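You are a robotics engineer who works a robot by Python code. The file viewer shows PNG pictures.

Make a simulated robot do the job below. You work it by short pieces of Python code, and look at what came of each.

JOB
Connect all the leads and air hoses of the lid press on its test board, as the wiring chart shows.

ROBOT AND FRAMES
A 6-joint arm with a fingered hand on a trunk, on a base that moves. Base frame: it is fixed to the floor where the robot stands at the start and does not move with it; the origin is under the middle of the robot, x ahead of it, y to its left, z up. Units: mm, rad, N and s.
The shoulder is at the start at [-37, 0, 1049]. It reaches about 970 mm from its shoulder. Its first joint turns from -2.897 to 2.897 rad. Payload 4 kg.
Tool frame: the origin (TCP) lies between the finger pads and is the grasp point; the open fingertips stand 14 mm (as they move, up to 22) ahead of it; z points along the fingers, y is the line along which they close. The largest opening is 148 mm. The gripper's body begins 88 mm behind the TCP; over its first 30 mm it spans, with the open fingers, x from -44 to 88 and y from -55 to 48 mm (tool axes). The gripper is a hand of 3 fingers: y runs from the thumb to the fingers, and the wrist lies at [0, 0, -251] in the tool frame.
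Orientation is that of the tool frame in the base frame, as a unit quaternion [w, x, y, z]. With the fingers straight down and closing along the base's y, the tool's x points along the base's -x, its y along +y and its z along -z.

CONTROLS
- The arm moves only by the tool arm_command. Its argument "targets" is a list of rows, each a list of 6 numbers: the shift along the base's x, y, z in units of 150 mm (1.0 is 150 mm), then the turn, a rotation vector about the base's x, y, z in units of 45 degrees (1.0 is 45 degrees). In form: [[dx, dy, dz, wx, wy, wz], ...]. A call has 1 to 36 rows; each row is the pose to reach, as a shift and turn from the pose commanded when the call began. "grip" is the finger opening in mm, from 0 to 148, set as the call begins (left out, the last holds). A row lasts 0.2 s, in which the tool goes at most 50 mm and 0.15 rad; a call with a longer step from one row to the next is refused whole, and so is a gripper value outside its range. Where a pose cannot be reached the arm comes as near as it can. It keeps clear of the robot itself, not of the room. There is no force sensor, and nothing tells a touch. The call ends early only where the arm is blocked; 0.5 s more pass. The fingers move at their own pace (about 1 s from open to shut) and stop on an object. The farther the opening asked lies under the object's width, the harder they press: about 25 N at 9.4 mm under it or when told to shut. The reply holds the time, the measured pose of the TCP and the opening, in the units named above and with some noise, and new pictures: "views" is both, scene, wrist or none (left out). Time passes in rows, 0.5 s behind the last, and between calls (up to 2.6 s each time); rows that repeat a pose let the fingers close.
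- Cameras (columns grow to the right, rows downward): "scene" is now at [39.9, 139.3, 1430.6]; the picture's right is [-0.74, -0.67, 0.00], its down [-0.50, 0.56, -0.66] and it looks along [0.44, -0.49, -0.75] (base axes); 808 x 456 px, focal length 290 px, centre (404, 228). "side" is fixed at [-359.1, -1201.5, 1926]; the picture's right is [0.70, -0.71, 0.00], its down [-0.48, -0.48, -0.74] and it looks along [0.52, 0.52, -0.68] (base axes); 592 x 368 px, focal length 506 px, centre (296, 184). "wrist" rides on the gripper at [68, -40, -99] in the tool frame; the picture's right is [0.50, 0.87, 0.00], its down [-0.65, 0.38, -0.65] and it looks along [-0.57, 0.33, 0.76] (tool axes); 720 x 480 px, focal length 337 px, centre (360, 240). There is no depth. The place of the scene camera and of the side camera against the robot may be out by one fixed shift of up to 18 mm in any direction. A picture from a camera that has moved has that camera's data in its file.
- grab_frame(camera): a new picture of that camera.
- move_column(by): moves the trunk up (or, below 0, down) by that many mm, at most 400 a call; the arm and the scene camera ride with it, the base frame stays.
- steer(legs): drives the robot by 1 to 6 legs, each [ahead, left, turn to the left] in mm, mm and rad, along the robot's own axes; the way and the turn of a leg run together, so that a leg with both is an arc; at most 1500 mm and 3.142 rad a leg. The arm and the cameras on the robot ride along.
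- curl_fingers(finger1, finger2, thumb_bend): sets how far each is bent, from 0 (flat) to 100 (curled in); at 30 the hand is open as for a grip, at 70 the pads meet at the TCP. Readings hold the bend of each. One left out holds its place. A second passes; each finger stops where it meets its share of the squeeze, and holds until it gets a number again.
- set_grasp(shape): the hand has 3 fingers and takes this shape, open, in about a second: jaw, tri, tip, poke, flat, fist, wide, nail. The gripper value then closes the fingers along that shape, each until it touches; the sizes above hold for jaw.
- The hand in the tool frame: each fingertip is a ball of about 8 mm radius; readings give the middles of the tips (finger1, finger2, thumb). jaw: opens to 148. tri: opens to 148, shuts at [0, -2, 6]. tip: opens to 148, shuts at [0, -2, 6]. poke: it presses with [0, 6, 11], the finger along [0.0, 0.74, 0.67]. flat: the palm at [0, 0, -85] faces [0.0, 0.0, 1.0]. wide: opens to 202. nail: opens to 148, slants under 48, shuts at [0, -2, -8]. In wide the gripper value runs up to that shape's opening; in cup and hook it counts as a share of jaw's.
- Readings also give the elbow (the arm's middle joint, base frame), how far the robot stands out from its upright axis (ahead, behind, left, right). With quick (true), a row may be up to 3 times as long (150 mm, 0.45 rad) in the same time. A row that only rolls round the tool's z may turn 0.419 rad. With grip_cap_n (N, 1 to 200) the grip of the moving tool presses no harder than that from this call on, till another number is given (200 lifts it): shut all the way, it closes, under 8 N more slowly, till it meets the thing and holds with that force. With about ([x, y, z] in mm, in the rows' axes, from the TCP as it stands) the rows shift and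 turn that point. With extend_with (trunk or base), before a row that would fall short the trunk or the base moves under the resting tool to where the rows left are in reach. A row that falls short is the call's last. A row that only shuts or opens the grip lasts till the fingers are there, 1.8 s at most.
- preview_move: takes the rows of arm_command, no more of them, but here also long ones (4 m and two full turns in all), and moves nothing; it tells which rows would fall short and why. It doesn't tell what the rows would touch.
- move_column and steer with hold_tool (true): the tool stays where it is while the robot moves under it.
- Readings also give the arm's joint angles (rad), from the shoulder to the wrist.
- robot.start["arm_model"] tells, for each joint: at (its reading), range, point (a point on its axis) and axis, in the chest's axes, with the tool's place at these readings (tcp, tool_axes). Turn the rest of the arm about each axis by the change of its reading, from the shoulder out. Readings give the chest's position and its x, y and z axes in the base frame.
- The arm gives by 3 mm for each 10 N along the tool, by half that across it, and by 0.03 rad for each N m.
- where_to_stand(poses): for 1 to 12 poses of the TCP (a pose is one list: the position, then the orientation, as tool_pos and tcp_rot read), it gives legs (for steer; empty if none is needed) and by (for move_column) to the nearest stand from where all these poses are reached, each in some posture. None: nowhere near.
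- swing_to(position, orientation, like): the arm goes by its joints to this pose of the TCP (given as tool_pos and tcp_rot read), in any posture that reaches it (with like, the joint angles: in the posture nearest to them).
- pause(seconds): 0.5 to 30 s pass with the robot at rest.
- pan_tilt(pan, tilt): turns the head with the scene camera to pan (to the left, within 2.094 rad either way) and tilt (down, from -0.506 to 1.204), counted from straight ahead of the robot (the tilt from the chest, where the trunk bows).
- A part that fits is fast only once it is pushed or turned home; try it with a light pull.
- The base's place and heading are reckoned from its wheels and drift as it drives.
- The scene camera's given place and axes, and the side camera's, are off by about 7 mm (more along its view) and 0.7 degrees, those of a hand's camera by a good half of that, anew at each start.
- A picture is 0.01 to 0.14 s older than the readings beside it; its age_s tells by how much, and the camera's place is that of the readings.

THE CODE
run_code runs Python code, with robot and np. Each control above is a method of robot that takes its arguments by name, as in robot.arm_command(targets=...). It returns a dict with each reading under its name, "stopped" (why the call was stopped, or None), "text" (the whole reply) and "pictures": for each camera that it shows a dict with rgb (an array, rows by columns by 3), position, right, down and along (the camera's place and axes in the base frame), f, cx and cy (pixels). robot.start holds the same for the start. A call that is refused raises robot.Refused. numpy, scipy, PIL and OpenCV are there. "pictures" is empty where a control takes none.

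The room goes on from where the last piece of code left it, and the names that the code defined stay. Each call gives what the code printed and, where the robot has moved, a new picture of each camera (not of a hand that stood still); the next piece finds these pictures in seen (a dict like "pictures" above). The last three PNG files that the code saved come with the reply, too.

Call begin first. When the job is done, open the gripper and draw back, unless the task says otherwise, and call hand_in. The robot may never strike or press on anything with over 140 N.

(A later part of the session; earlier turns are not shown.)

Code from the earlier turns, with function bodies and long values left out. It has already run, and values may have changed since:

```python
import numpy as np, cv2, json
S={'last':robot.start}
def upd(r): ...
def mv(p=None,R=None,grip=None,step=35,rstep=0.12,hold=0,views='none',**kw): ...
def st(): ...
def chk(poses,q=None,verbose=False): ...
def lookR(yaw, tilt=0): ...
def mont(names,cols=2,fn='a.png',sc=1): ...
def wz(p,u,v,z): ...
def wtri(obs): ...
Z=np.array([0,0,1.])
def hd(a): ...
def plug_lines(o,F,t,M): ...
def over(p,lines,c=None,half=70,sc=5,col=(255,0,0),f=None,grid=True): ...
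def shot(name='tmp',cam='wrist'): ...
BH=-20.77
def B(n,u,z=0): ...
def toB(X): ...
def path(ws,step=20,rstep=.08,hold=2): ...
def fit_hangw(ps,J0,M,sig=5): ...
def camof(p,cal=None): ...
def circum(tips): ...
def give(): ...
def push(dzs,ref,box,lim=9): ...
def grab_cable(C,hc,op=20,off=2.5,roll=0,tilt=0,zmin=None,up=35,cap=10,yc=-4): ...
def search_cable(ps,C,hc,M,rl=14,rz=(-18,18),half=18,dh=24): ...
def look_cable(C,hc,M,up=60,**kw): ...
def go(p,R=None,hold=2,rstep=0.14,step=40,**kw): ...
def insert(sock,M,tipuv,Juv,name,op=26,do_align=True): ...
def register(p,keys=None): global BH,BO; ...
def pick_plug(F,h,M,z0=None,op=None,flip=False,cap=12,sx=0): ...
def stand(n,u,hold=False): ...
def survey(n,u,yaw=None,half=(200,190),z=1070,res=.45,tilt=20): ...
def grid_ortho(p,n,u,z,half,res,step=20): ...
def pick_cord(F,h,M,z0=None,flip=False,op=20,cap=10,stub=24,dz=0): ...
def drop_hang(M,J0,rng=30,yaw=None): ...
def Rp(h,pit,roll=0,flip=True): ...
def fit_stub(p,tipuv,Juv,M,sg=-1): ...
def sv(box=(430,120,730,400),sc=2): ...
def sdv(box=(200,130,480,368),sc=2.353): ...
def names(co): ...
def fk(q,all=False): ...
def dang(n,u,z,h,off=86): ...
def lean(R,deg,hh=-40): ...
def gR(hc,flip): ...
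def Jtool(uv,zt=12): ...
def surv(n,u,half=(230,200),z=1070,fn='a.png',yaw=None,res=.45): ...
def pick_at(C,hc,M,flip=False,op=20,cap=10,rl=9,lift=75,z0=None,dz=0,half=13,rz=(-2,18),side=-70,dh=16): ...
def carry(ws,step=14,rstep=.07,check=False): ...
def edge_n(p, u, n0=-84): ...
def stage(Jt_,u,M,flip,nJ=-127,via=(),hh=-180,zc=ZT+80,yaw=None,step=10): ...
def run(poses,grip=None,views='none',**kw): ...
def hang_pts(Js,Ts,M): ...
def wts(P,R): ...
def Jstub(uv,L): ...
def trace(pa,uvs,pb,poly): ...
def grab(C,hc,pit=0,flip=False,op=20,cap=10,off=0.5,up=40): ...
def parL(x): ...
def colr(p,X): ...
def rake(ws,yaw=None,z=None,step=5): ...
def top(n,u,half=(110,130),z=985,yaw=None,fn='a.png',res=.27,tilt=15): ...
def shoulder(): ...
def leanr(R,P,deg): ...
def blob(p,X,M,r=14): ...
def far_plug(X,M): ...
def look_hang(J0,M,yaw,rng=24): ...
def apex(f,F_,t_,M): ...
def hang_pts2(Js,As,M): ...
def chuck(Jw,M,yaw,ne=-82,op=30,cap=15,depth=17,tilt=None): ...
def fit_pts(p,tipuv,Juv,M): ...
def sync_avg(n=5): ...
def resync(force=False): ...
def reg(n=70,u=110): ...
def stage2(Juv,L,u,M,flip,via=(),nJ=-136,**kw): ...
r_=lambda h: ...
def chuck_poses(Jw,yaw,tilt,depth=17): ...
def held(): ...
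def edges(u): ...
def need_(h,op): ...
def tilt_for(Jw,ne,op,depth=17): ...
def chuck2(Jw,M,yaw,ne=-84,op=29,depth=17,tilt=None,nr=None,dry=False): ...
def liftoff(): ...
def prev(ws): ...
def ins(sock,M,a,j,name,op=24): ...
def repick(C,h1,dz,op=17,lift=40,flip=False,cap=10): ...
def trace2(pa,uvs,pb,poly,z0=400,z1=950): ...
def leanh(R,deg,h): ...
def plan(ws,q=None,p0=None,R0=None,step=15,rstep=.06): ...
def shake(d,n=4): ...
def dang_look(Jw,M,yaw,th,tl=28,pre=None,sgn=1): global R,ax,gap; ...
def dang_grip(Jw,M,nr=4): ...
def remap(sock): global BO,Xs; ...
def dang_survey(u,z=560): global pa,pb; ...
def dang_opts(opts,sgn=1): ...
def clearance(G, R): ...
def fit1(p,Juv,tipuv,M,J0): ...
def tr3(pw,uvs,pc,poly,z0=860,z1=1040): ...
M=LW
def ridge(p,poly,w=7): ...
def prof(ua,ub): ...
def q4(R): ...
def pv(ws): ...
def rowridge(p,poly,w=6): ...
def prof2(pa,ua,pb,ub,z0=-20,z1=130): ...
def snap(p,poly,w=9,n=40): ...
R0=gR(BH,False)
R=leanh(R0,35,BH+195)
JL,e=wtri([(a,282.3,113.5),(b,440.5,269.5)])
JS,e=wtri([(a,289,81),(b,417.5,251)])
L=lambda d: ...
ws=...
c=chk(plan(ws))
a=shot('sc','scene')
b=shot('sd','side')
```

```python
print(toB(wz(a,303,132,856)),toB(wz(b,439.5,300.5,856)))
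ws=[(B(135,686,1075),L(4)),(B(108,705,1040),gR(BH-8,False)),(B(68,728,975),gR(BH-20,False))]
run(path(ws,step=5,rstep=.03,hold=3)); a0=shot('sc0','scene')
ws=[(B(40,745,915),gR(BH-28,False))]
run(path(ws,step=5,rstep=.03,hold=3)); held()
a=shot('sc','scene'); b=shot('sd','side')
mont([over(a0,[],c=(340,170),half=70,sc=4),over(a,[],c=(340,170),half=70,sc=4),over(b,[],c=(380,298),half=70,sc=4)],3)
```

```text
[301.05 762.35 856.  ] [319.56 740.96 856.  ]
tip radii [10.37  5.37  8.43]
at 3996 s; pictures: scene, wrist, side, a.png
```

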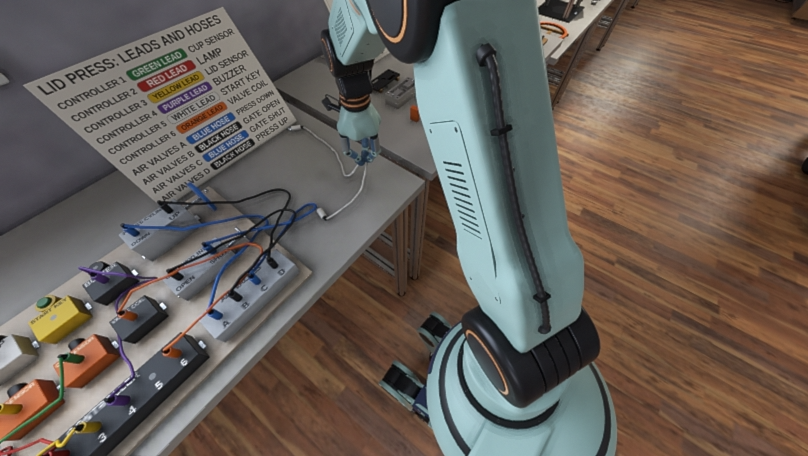

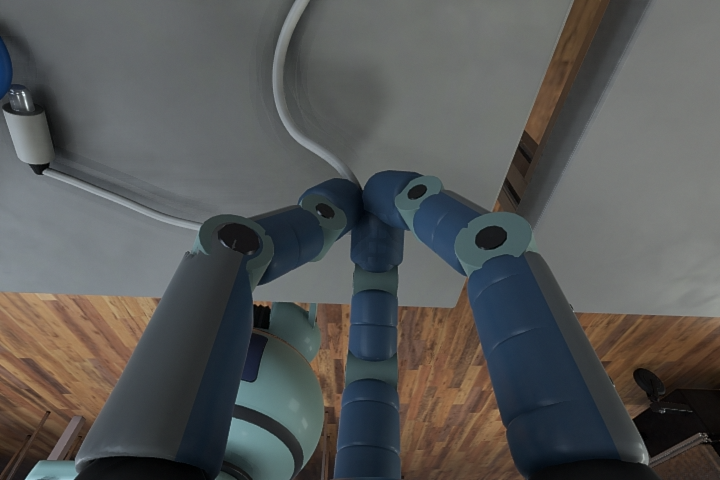

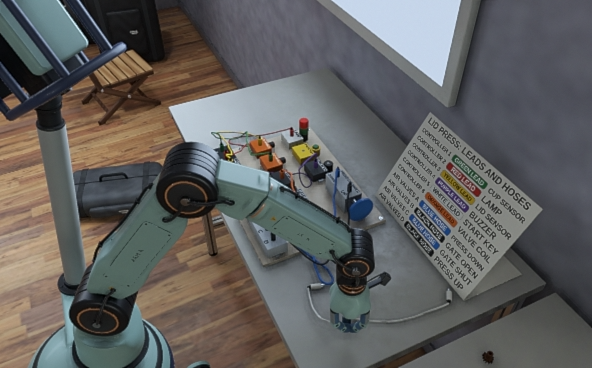

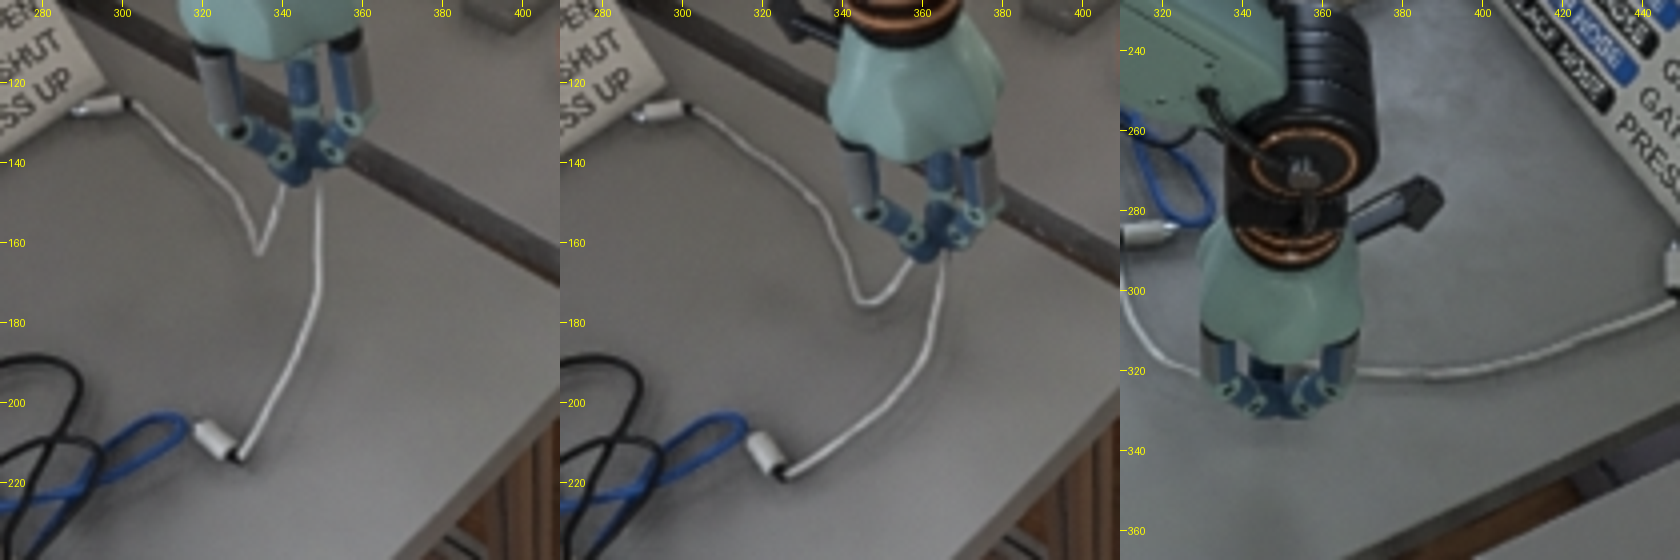

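```python
run(path([(B(32,758,872),gR(BH-32,False))],step=4,rstep=.03,hold=3))
for g in (8,16,26): mv(grip=g,hold=3)
w=shot('w0'); mv(S['p']+Z*30,step=4,hold=1); w1=shot('w1'); mv(S['p']+Z*90,step=12,hold=1)
mont([w['rgb'],w1['rgb']],2,'b.png')
surv(130,660,half=(240,190),z=1100,res=.5)
```

```text
t 4015.1 pos [ 225.8 -784.6 1099.6] err [ 1.4 -0.3 -0.4] rerr [ 0.05 -0.18 -0.07] g 148.0 q [0.19, 0.553, 0.0, 0.845, -0.042, 1.906, -1.276]
at 4015 s; pictures: scene, wrist, side, b.png, a.png
```

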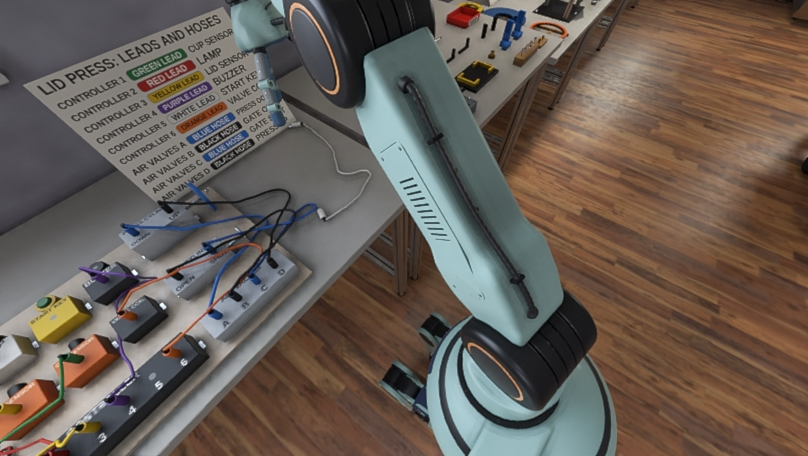

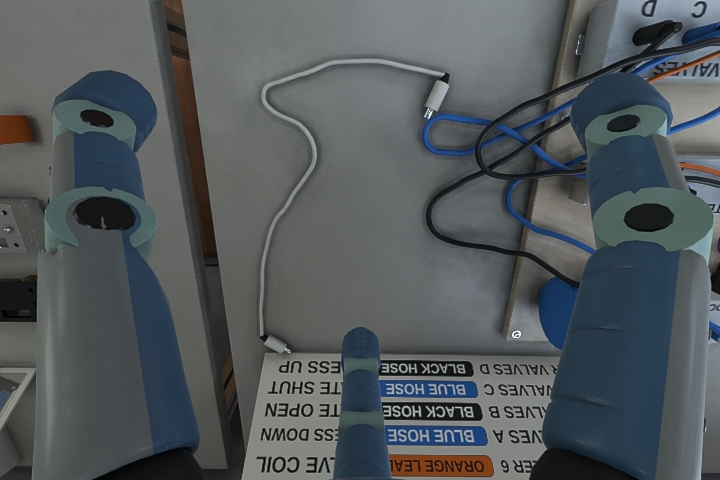

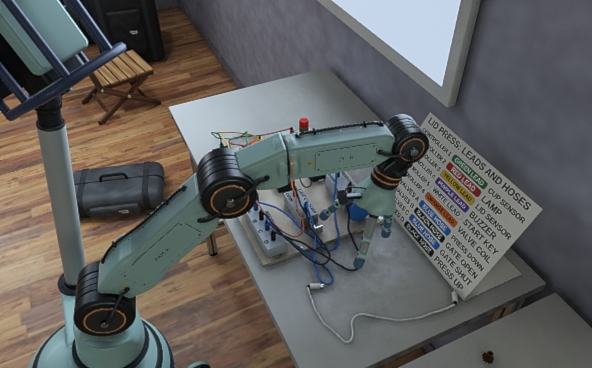

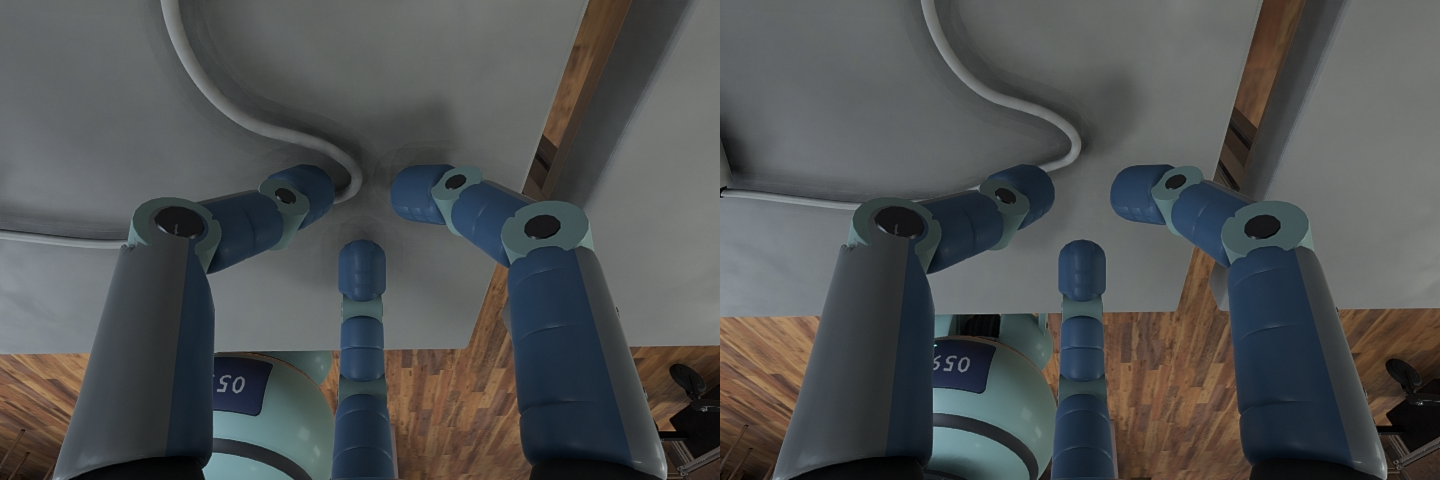

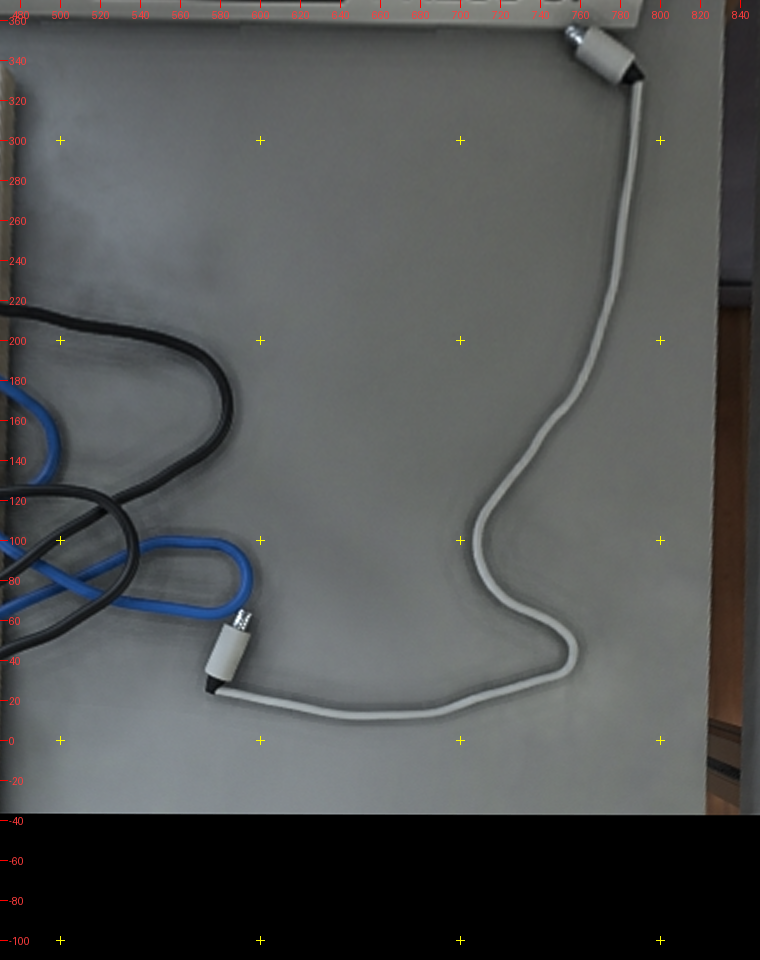

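```python
stand(-390,390)
go(B(5,612,960),lookR(BH,0),grip=130,hold=4); go(B(5,612,915),hold=4); sync_avg(3); pa=shot('k0')
go(B(35,612,915),lookR(BH-180,0),hold=4); sync_avg(3); pb=shot('k2'); st()
mont([pa['rgb'],pb['rgb']],2,sc=1.3)
```

```text
stand [-386.16  386.5     0.  ] -0.402
sync [-0.64 -0.55 -0.6 ] [-0.31  0.15 -0.13]
sync [ 0.11  0.65 -1.  ] [-0.21  0.1   0.03]
t 4029.0 pos [ 181.4 -715.3  914. ] err [ 0. -0.  0.] rerr [-0. -0. -0.] g 128.0 q [0.449, 0.351, 0.0, 1.733, 0.093, 0.894, 1.564]
at 4029 s; pictures: scene, wrist, side, a.png
```

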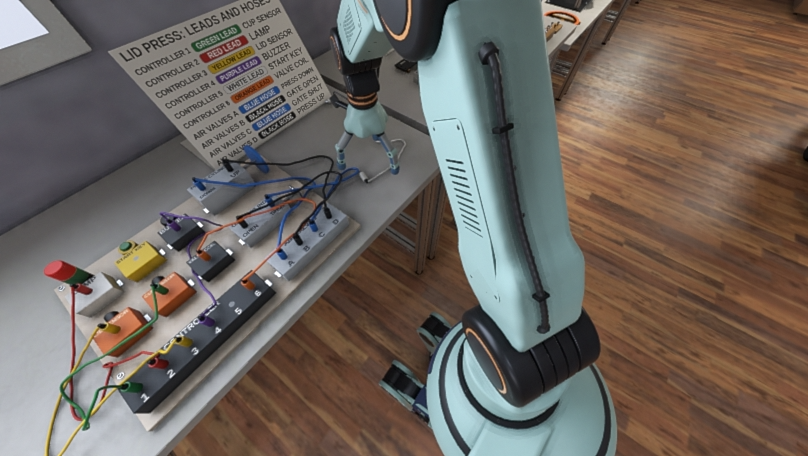

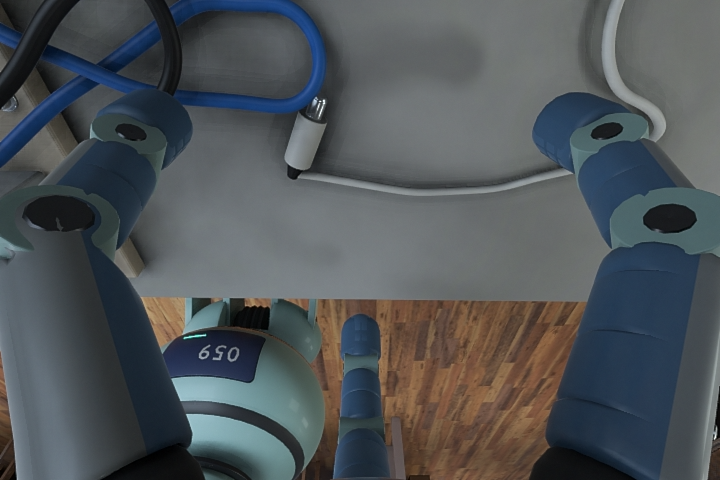

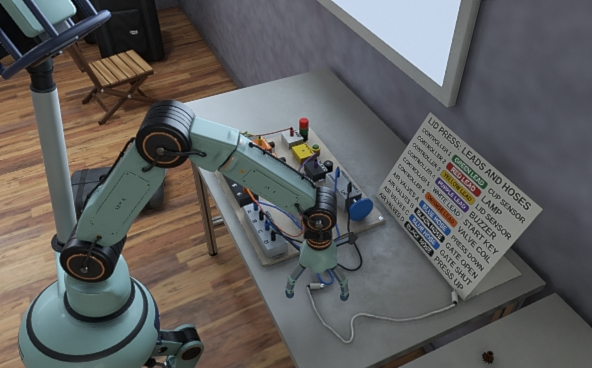

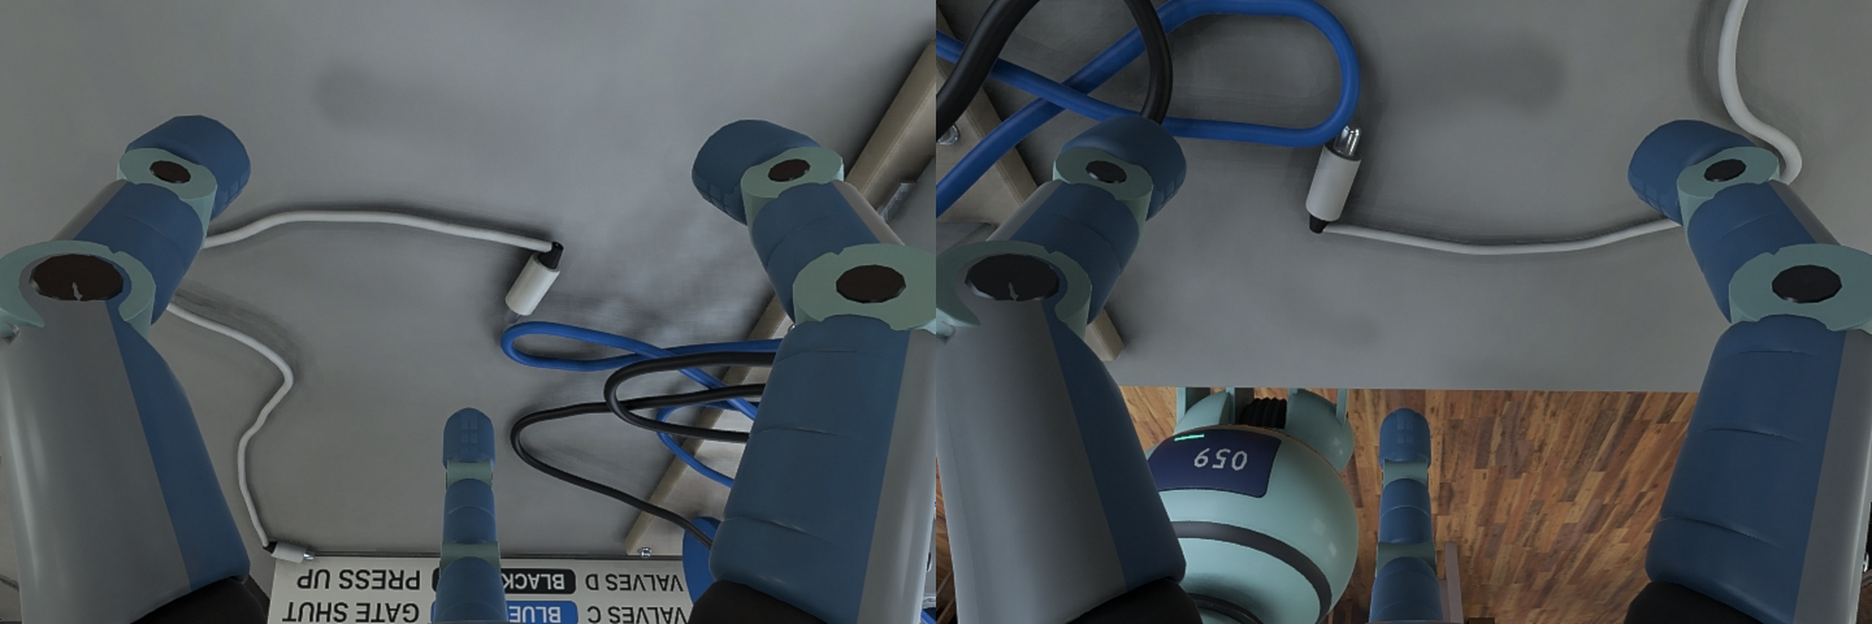

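```python
k=1.3
ra=ridge(pa,np.array([(215,240),(250,230),(285,217),(330,216),(400,217),(450,229),(500,235),(545,246)])/k-.2,w=5)
rb=ridge(pb,(np.array([(1330,229),(1390,236),(1460,247),(1520,249),(1580,245),(1625,233),(1672,223)])-[936,0])/k-.2,w=5)
Cw=prof2(pa,ra[::-2],pb,rb,843,870)
J,e=wtri([(pa,556/k-.2,246/k-.2),(pb,(1317-936)/k-.2,229/k-.2)]); print(toB(J),e)
for X in Cw: print(toB(X).round(1),round(np.linalg.norm((X-J)[:2])))
print([toB(wz(pb,*uv,848.2)).round() for uv in [(200,297.5),(400,300),(580,302)]])
```

```text
[ 24.2  576.17 853.85] [[2.2, 0.2], [2.3, -0.3]]
[ 23.9 583.1 854.5] 7
[ 23.2 587.5 853.8] 11
[ 22.3 591.8 853. ] 16
[ 21.2 596.2 852.8] 20
[ 20.5 600.6 853. ] 25
[ 19.6 605.  852.8] 29
[ 18.6 609.3 853. ] 34
[ 17.7 613.7 853. ] 38
[ 16.8 617.9 853. ] 42
[ 16.2 622.2 853. ] 47
[ 15.1 626.4 853. ] 51
[ 14.2 630.7 852.5] 55
[ 13.5 634.8 852.8] 60
[ 12.6 639.1 852. ] 64
[ 11.9 643.3 851.8] 68
[ 11.8 647.5 851.5] 72
[ 11.5 651.8 851.2] 77
[ 11.9 656.2 850.5] 81
[ 11.7 660.4 850.5] 85
[ 11.8 664.7 850.2] 89
[ 11.9 669.1 849.8] 94
[ 11.9 673.4 849.8] 98
[ 12.1 677.8 849.5] 102
[ 12.1 682.1 849.5] 107
[ 12.5 686.7 848.8] 111
[ 13.4 691.2 848.8] 116
[ 14.7 696.  848.5] 120
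[ 16.6 700.9 848.5] 125
[ 18.4 705.7 849. ] 130
[ 20.4 710.7 849.2] 135
[ 21.6 715.5 849.2] 139
[ 23.  720.6 849. ] 144
[array([-82., 491., 848.]), array([-86., 641., 848.]), array([-90., 778., 848.])]
at 4029 s; pictures: none, as the robot has not moved
```

```python
C=B(16.2,622,853); hc=BH-102
go(C+Z*75,gR(hc,True),grip=60,hold=4); sync_avg(3)
repick(C,hc,dz=-2.2,op=17,lift=40,flip=True,cap=16); st()
```

```text
sync [ 0.26  0.64 -0.4 ] [ 0.05  0.16 -0.07]
give [-0.56 -0.93  1.19] [[14.2, 7.8, 5.9], [-13.9, 7.7, 5.9], [-1.2, -16.1, 6.0]]
give [-1.46 -1.28  2.49] [[6.4, 4.1, 6.2], [-7.2, 4.1, 7.1], [-0.4, -6.9, 6.9]]
tip radii [6.36 4.52 4.51]
t 4042.2 pos [ 163.  -721.4  905.9] err [-0.48 -0.77  2.3 ] rerr [ 0.16 -0.3   0.44] g 0.1 q [0.489, 0.353, 0.0, 1.773, 0.12, 0.859, -0.386]
at 4043 s; pictures: scene, wrist, side, b.png
```

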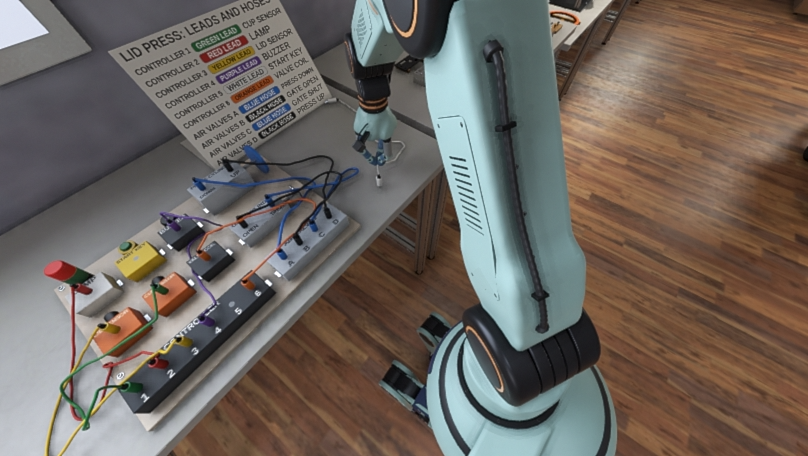

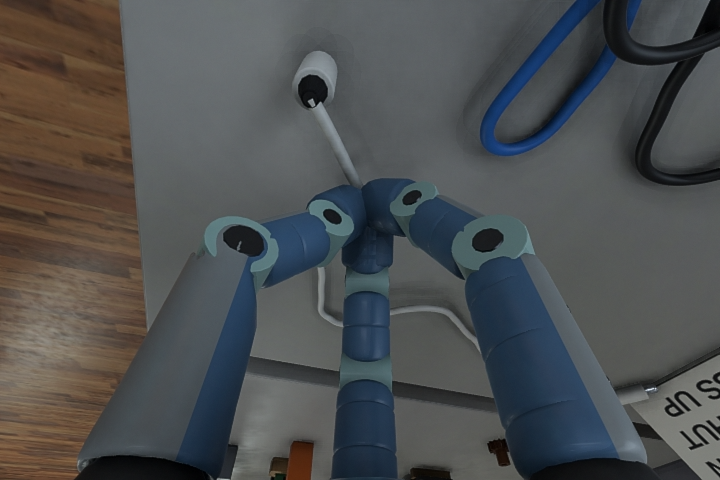

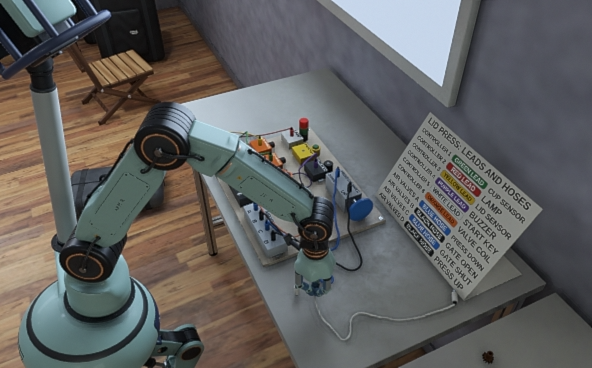

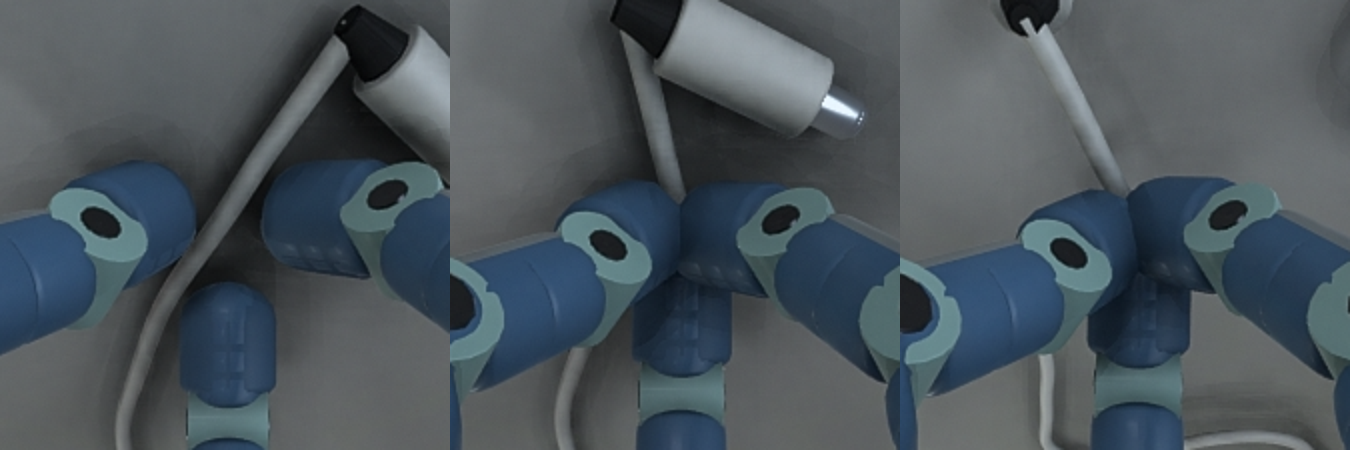

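```python
ws=[(B(-5,630,918),gR(BH-75,True)),(B(-45,645,918),gR(BH-35,True)),(B(-85,650,915),gR(BH-15,True))]
c=chk(plan(ws)); print('%.2f %.2f'%c[:2],c[2].round(2))
run(path(ws,step=4,rstep=.05,hold=3)); held()
a=shot('sc','scene'); b=shot('sd','side')
mont([over(a,[],c=(375,150),half=80,sc=5),over(b,[],c=(385,300),half=100,sc=4)],2)
```

```text
0.54 0.07 [ 0.67  0.19  0.    2.03  0.16  0.78 -2.11]
tip radii [6.05 4.52 2.77]
at 4053 s; pictures: scene, wrist, side, a.png
```

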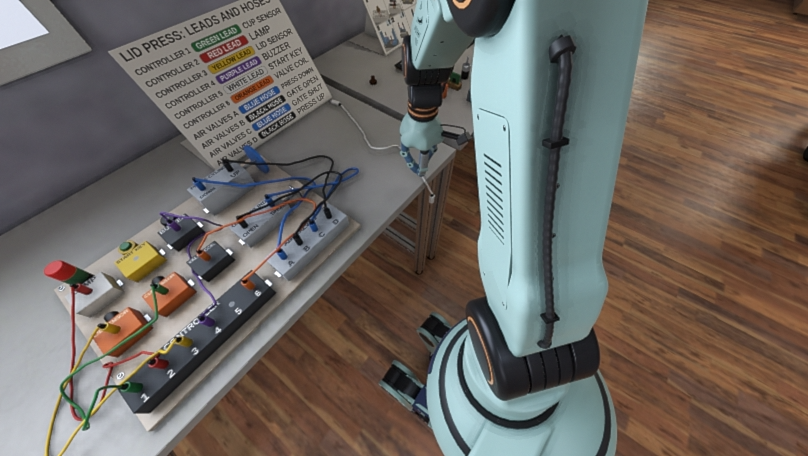

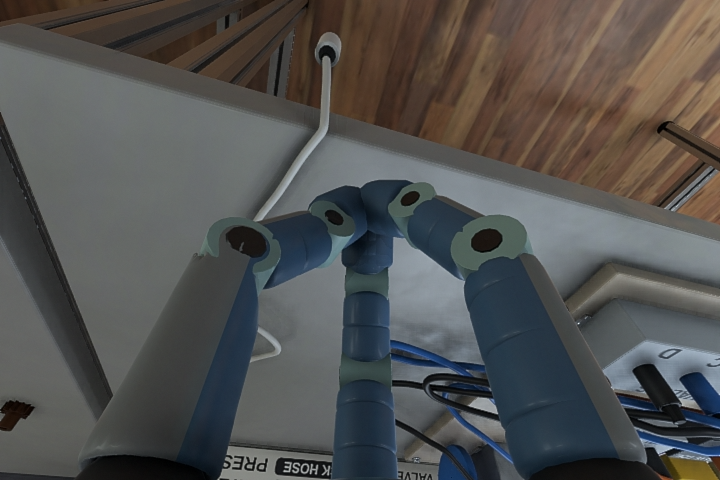

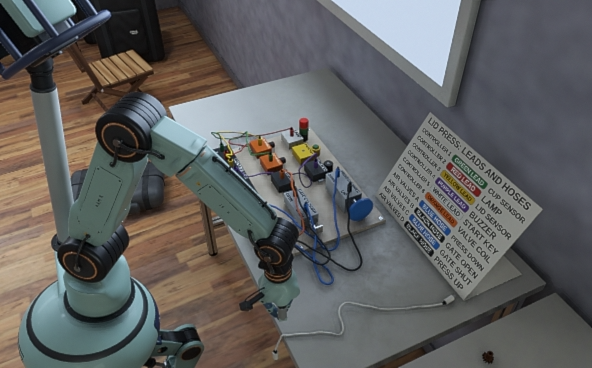

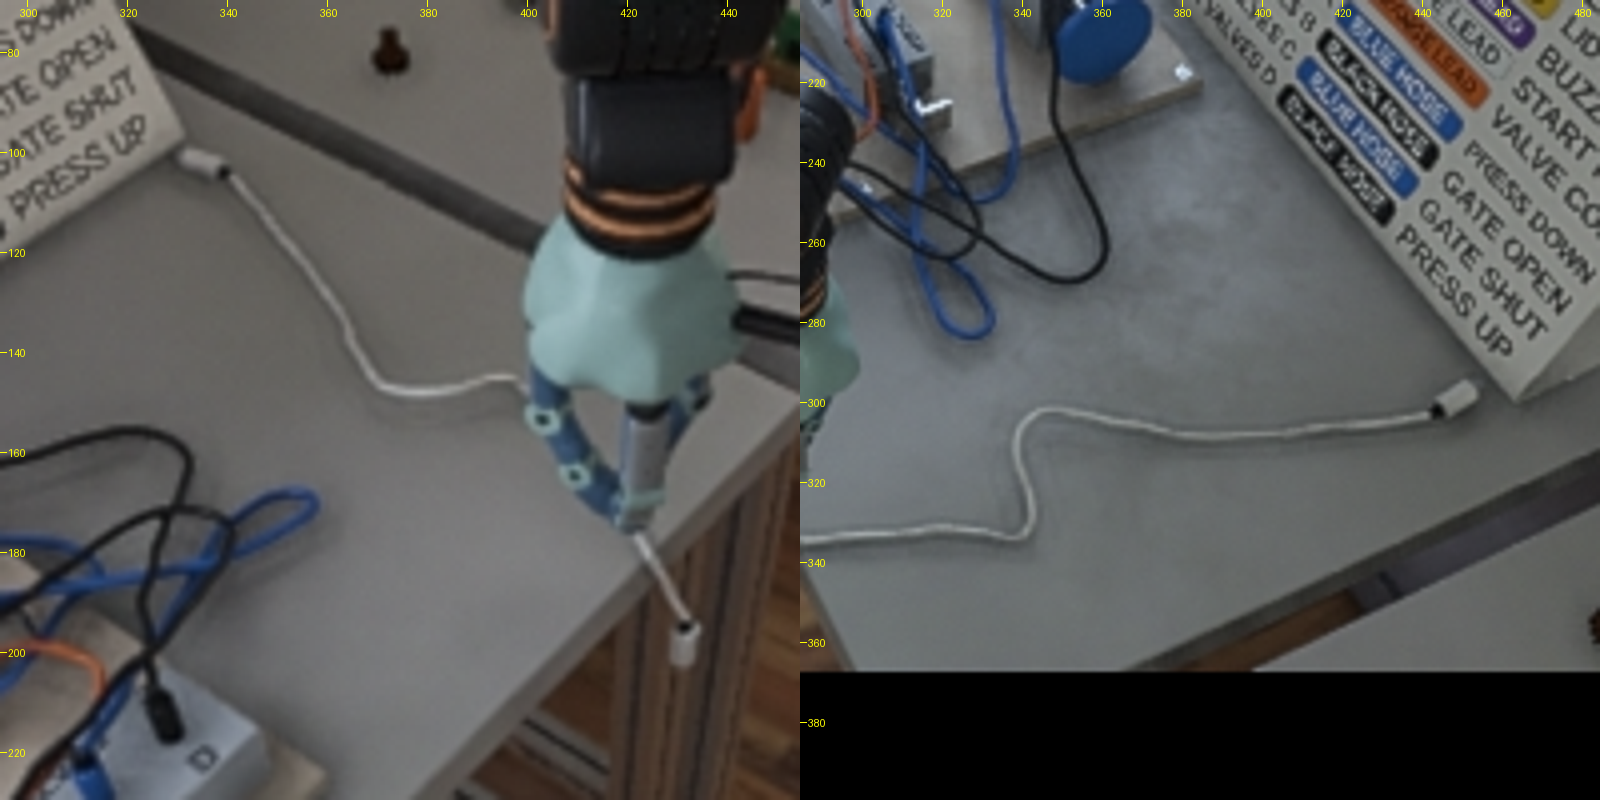

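```python
mv(S['p']+Z*35,step=8,grip=100,hold=3)
go(B(-130,700,935),lookR(BH+50,0),hold=4); sync_avg(3); pa=shot('k0')
go(B(-130,640,935),lookR(BH-55,0),hold=4); sync_avg(3); pb=shot('k2'); st()
mont([pa['rgb'],pb['rgb']],2,sc=1.3)
```

```text
sync [ 1.01 -1.74  1.  ] [0.46 0.22 0.05]
sync [0.   0.97 0.  ] [0.   0.   0.21]
t 4062.9 pos [  17.4 -681.1  935. ] err [0. 0. 0.] rerr [0. 0. 0.] g 98.2 q [0.733, 0.073, 0.0, 2.147, 0.169, 0.792, -0.962]
at 4063 s; pictures: scene, wrist, side, a.png
```

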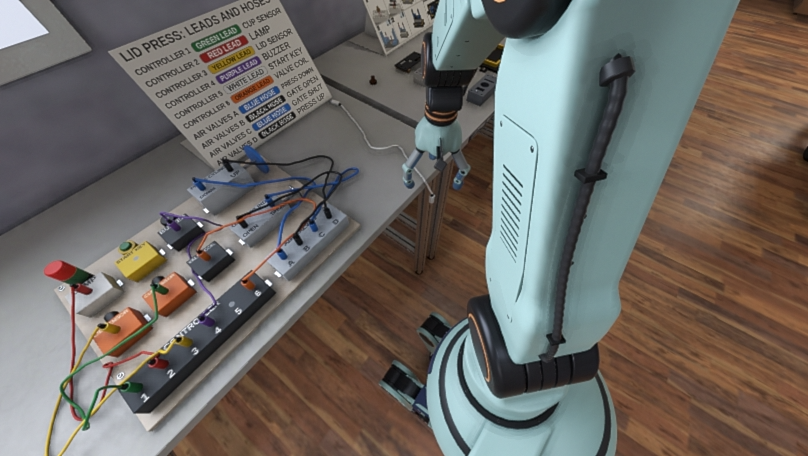

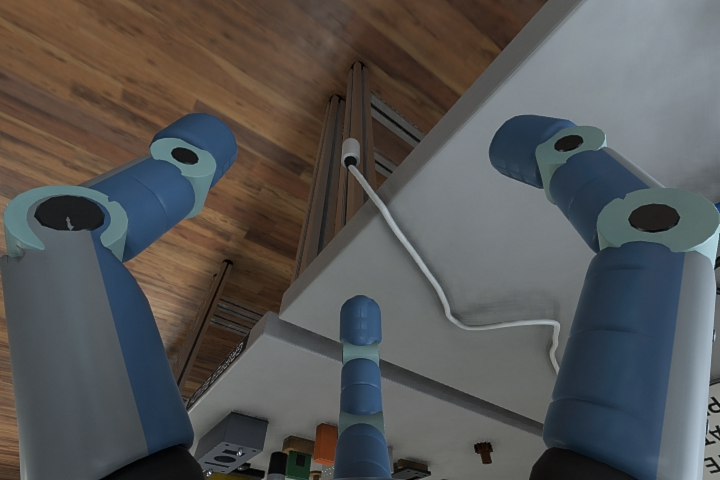

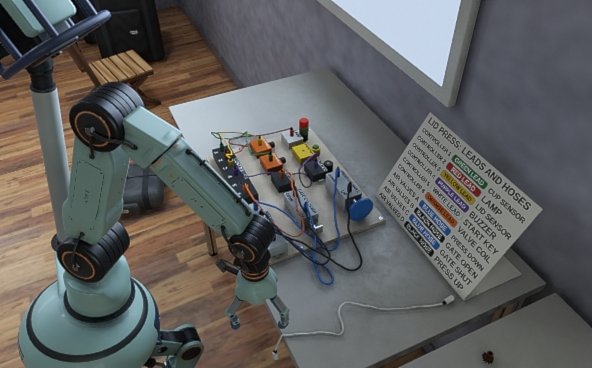

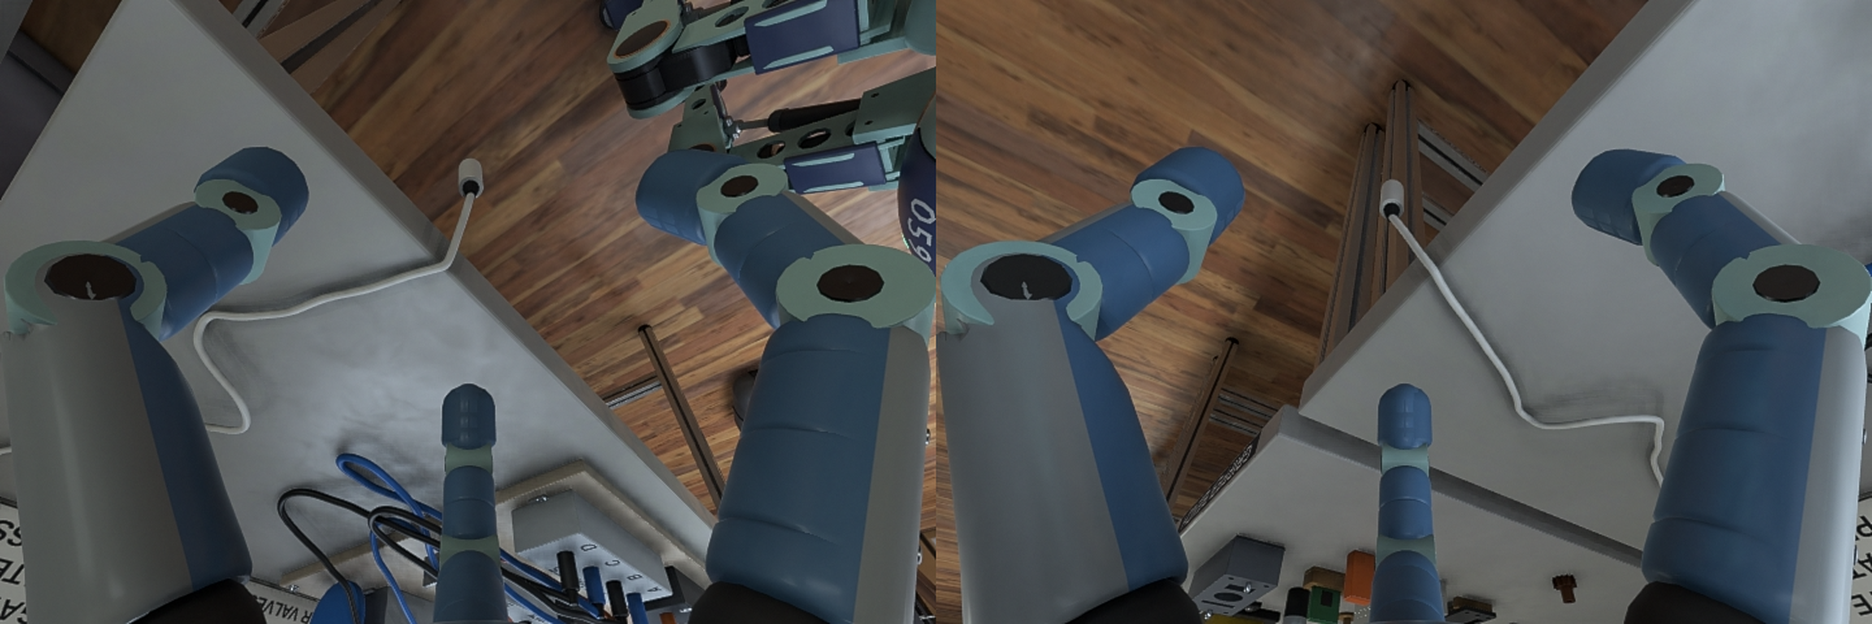

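```python
k=1.3; f=lambda x,y,o=0:((x-o)/k-.1,y/k-.1)
J0,e=wtri([(pa,*f(470,193)),(pb,*f(1391,213,936))]); print('J',toB(J0),e)
K,e=wtri([(pa,*f(446,265)),(pb,*f(1434,270,936))]); print('kink',toB(K),e)
print('edge',[toB(wz(pb,*f(x,y,936),848)).round() for x,y in [(1305,413),(1440,275),(1690,5)]],[toB(wz(pa,*f(x,y),848)).round() for x,y in [(150,5),(440,262),(690,520)]])
Jw,ims=fit_hangw([pa,pb],J0,M); mont(ims)
for op in (26,28): print(op,tilt_for(Jw,-88,op))
for yw in (50,45,-60,-70): 
    print(yw); chuck2(Jw,M,BH+yw,ne=-88,op=28,dry=True)
```

```text
J [-111.95  677.81  805.  ] [[1.4, -1.3], [1.4, 1.2]]
kink [-89.31 672.1  848.46] [[0.4, -0.4], [0.4, 0.4]]
edge [array([-89., 819., 848.]), array([-85., 673., 848.]), array([-85., 533., 848.])] [array([-84., 819., 848.]), array([-88., 675., 848.]), array([-69., 301., 848.])]
J [  19.55 -725.25  811.15] B [-112.29  679.45  811.15] lean [0.32 0.3 ] score [np.float32(21.9), np.float32(16.1)]
26 17
28 18
50
dist 24.3 below 53 tilt 18
ik (np.float64(-0.9739523045824874), np.float64(0.10708246168471902), array([ 0.88,  0.41,  0.  ,  2.27,  1.24,  0.4 , -3.98]))
45
dist 24.3 below 53 tilt 18
ik (np.float64(-0.8866669680283521), np.float64(0.10668147788914784), array([ 0.88,  0.41,  0.  ,  2.27,  1.24,  0.4 , -3.89]))
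-60
dist 24.3 below 53 tilt 18
ik (np.float64(0.26751439313835057), np.float64(0.1931784394116538), array([ 0.88,  0.41,  0.  ,  2.27,  1.24,  0.4 , -2.06]))
-70
dist 24.3 below 53 tilt 18
ik (np.float64(0.26750590347221115), np.float64(0.15583309559746228), array([ 0.88,  0.41,  0.  ,  2.27,  1.24,  0.4 , -1.88]))
at 4063 s; pictures: a.png
```

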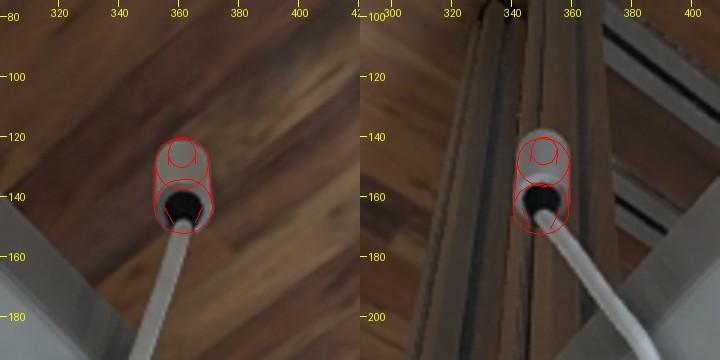

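```python
J0=B(-112,678.5,808)
Jw,ims=look_hang(J0,M,BH-57,rng=8); sync_avg(2); c_=shot('oh3')
mont(ims+[over(c_,plug_lines(camof(c_)[0],Jw-Z*35,-Z,M),half=60,sc=3)],3)
```

```text
J [  21.06 -724.77  807.55] B [-111.07  678.45  807.55] lean [-0.31  1.32] score [np.float32(23.8), np.float32(21.6)]
sync [-1.12 -1.03  1.2 ] [-0.27  0.37  0.08]
at 4069 s; pictures: scene, wrist, side, a.png
```

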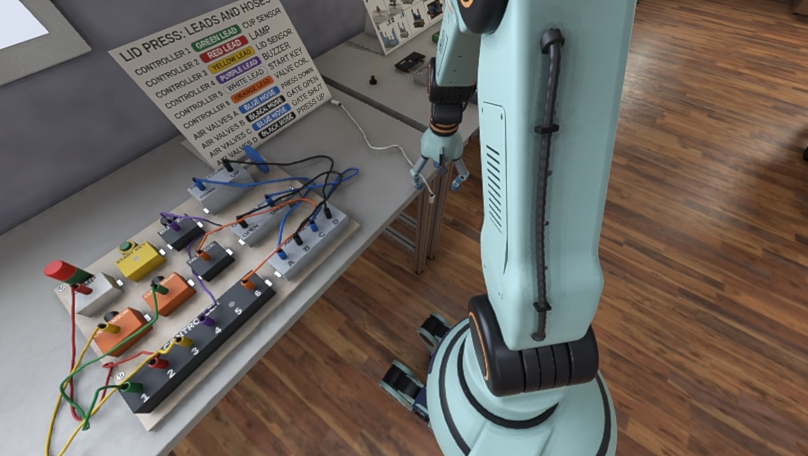

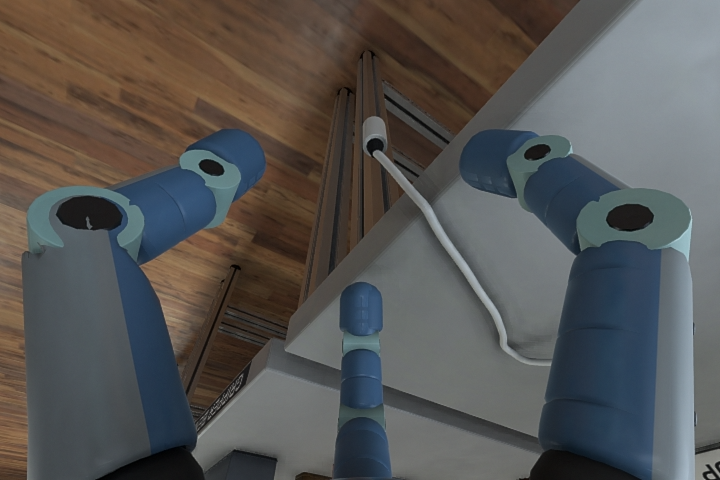

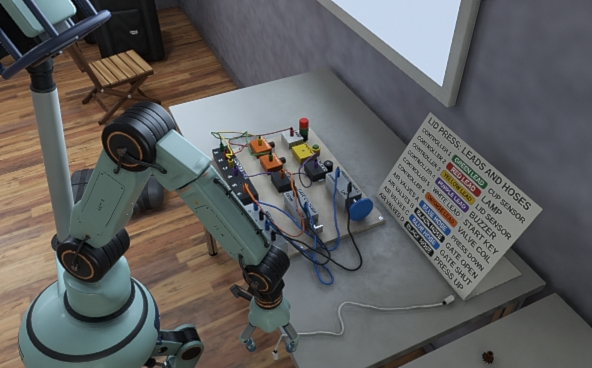

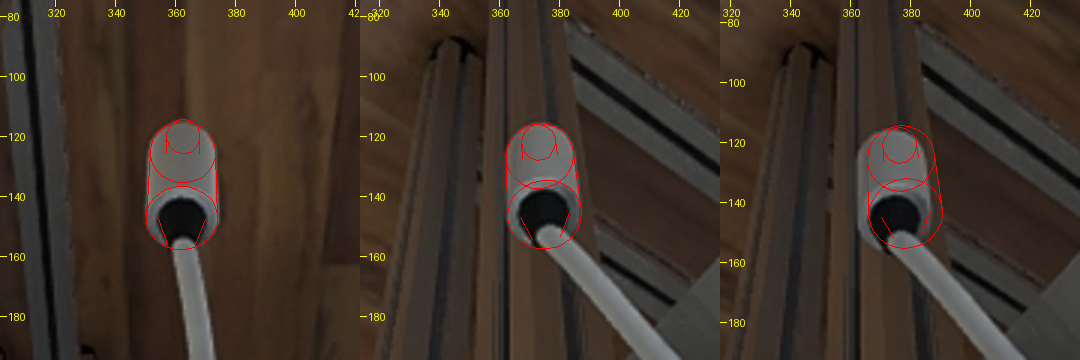

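```python
chuck2(Jw+hd(BH-90)*.5-hd(BH)*.5,M,BH-52,ne=-87,op=28,depth=18); st()
```

```text
dist 24.6 below 58 tilt 17
ik (np.float64(0.2758886335818542), np.float64(0.18438102377186838), array([ 0.87,  0.42,  0.  ,  2.26,  1.21,  0.39, -2.16]))
give [-1.41  1.39  0.56]
[[9.7, 6.7, 5.9], [-11.2, 4.8, 6.4], [0.4, -12.5, 4.9]] 9.3 centre [-0.2  -0.36]
t 4085.2 pos [  18.6 -723.4  795.7] err [ 0.23  0.85 -1.02] rerr [ 0.38 -0.19 -0.01] g 13.3 q [0.864, 0.419, 0.0, 2.262, 1.208, 0.394, -2.154]
at 4085 s; pictures: scene, wrist, side, b.png
```

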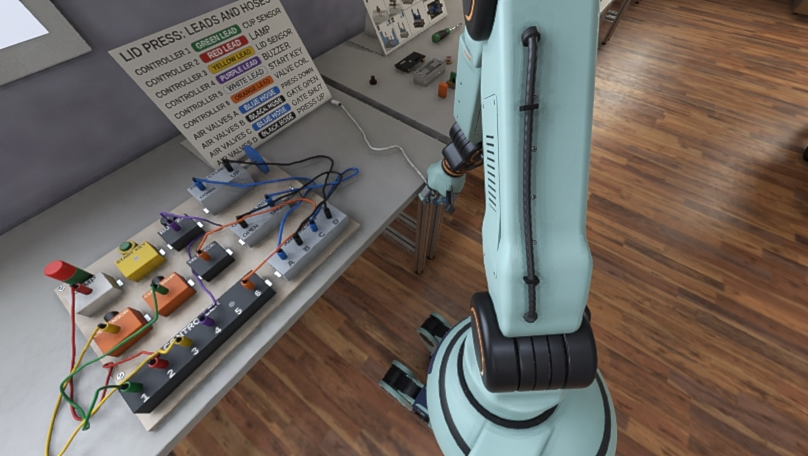

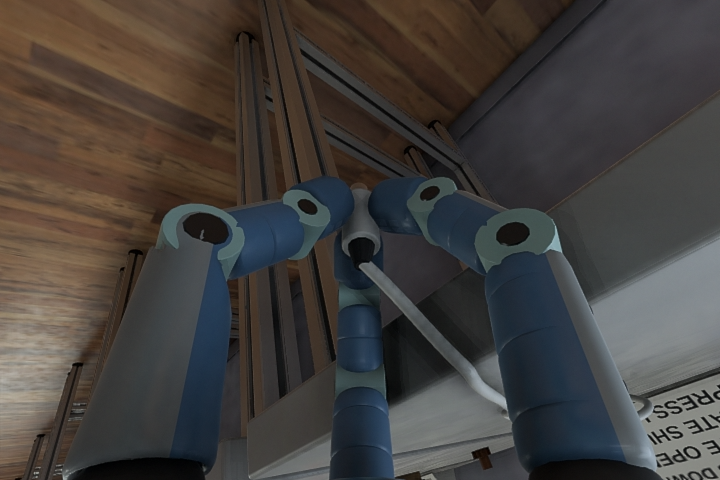

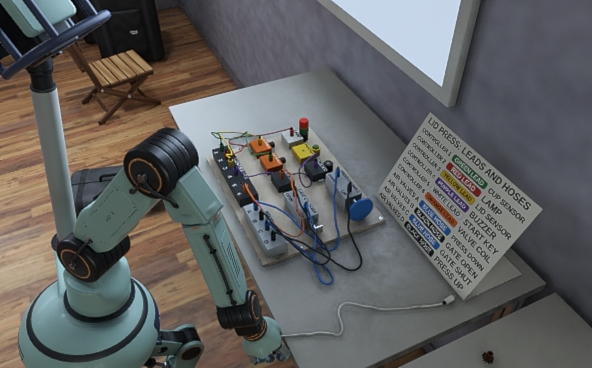

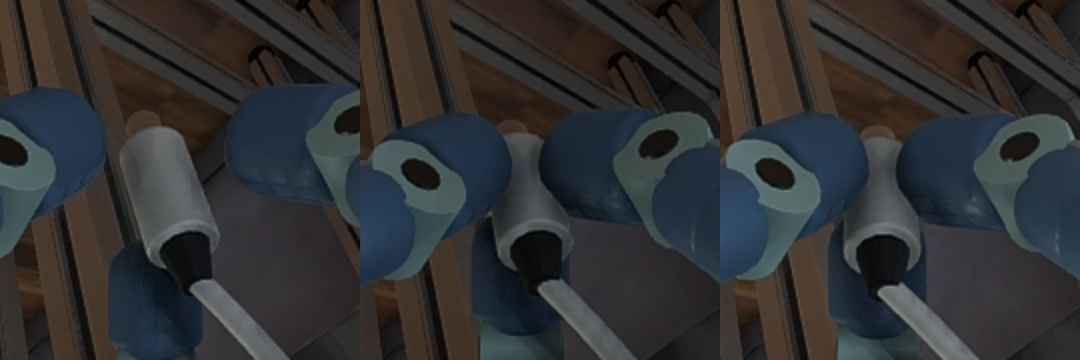

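```python
ims=[over(shot('ch0'),[],c=(362,222),half=60,sc=4)]
ax=S['R'][:,2]
mv(grip=18,hold=3); mv(S['p']-ax*3.8,step=2,hold=3); mv(grip=14,hold=2); mv(grip=0,hold=4,grip_cap_n=18); ims.append(over(shot('ch0'),[],c=(362,222),half=60,sc=4)); print(S['last']['fingertips'],S['last']['grip_width'])
for k in range(2): mv(grip=14,hold=2); mv(grip=0,hold=4,grip_cap_n=22)
ims.append(over(shot('ch0'),[],c=(362,222),half=60,sc=4)); print(S['last']['fingertips'],S['last']['grip_width']); mont(ims,3)
```

```text
[[8.7, 6.7, 3.9], [-10.6, 4.9, 3.2], [-0.2, -11.9, 3.4]] 16.3
[[8.8, 5.7, 3.2], [-11.0, 5.5, 3.8], [-0.3, -13.3, 4.0]] 16.2
at 4096 s; pictures: scene, wrist, side, a.png
```

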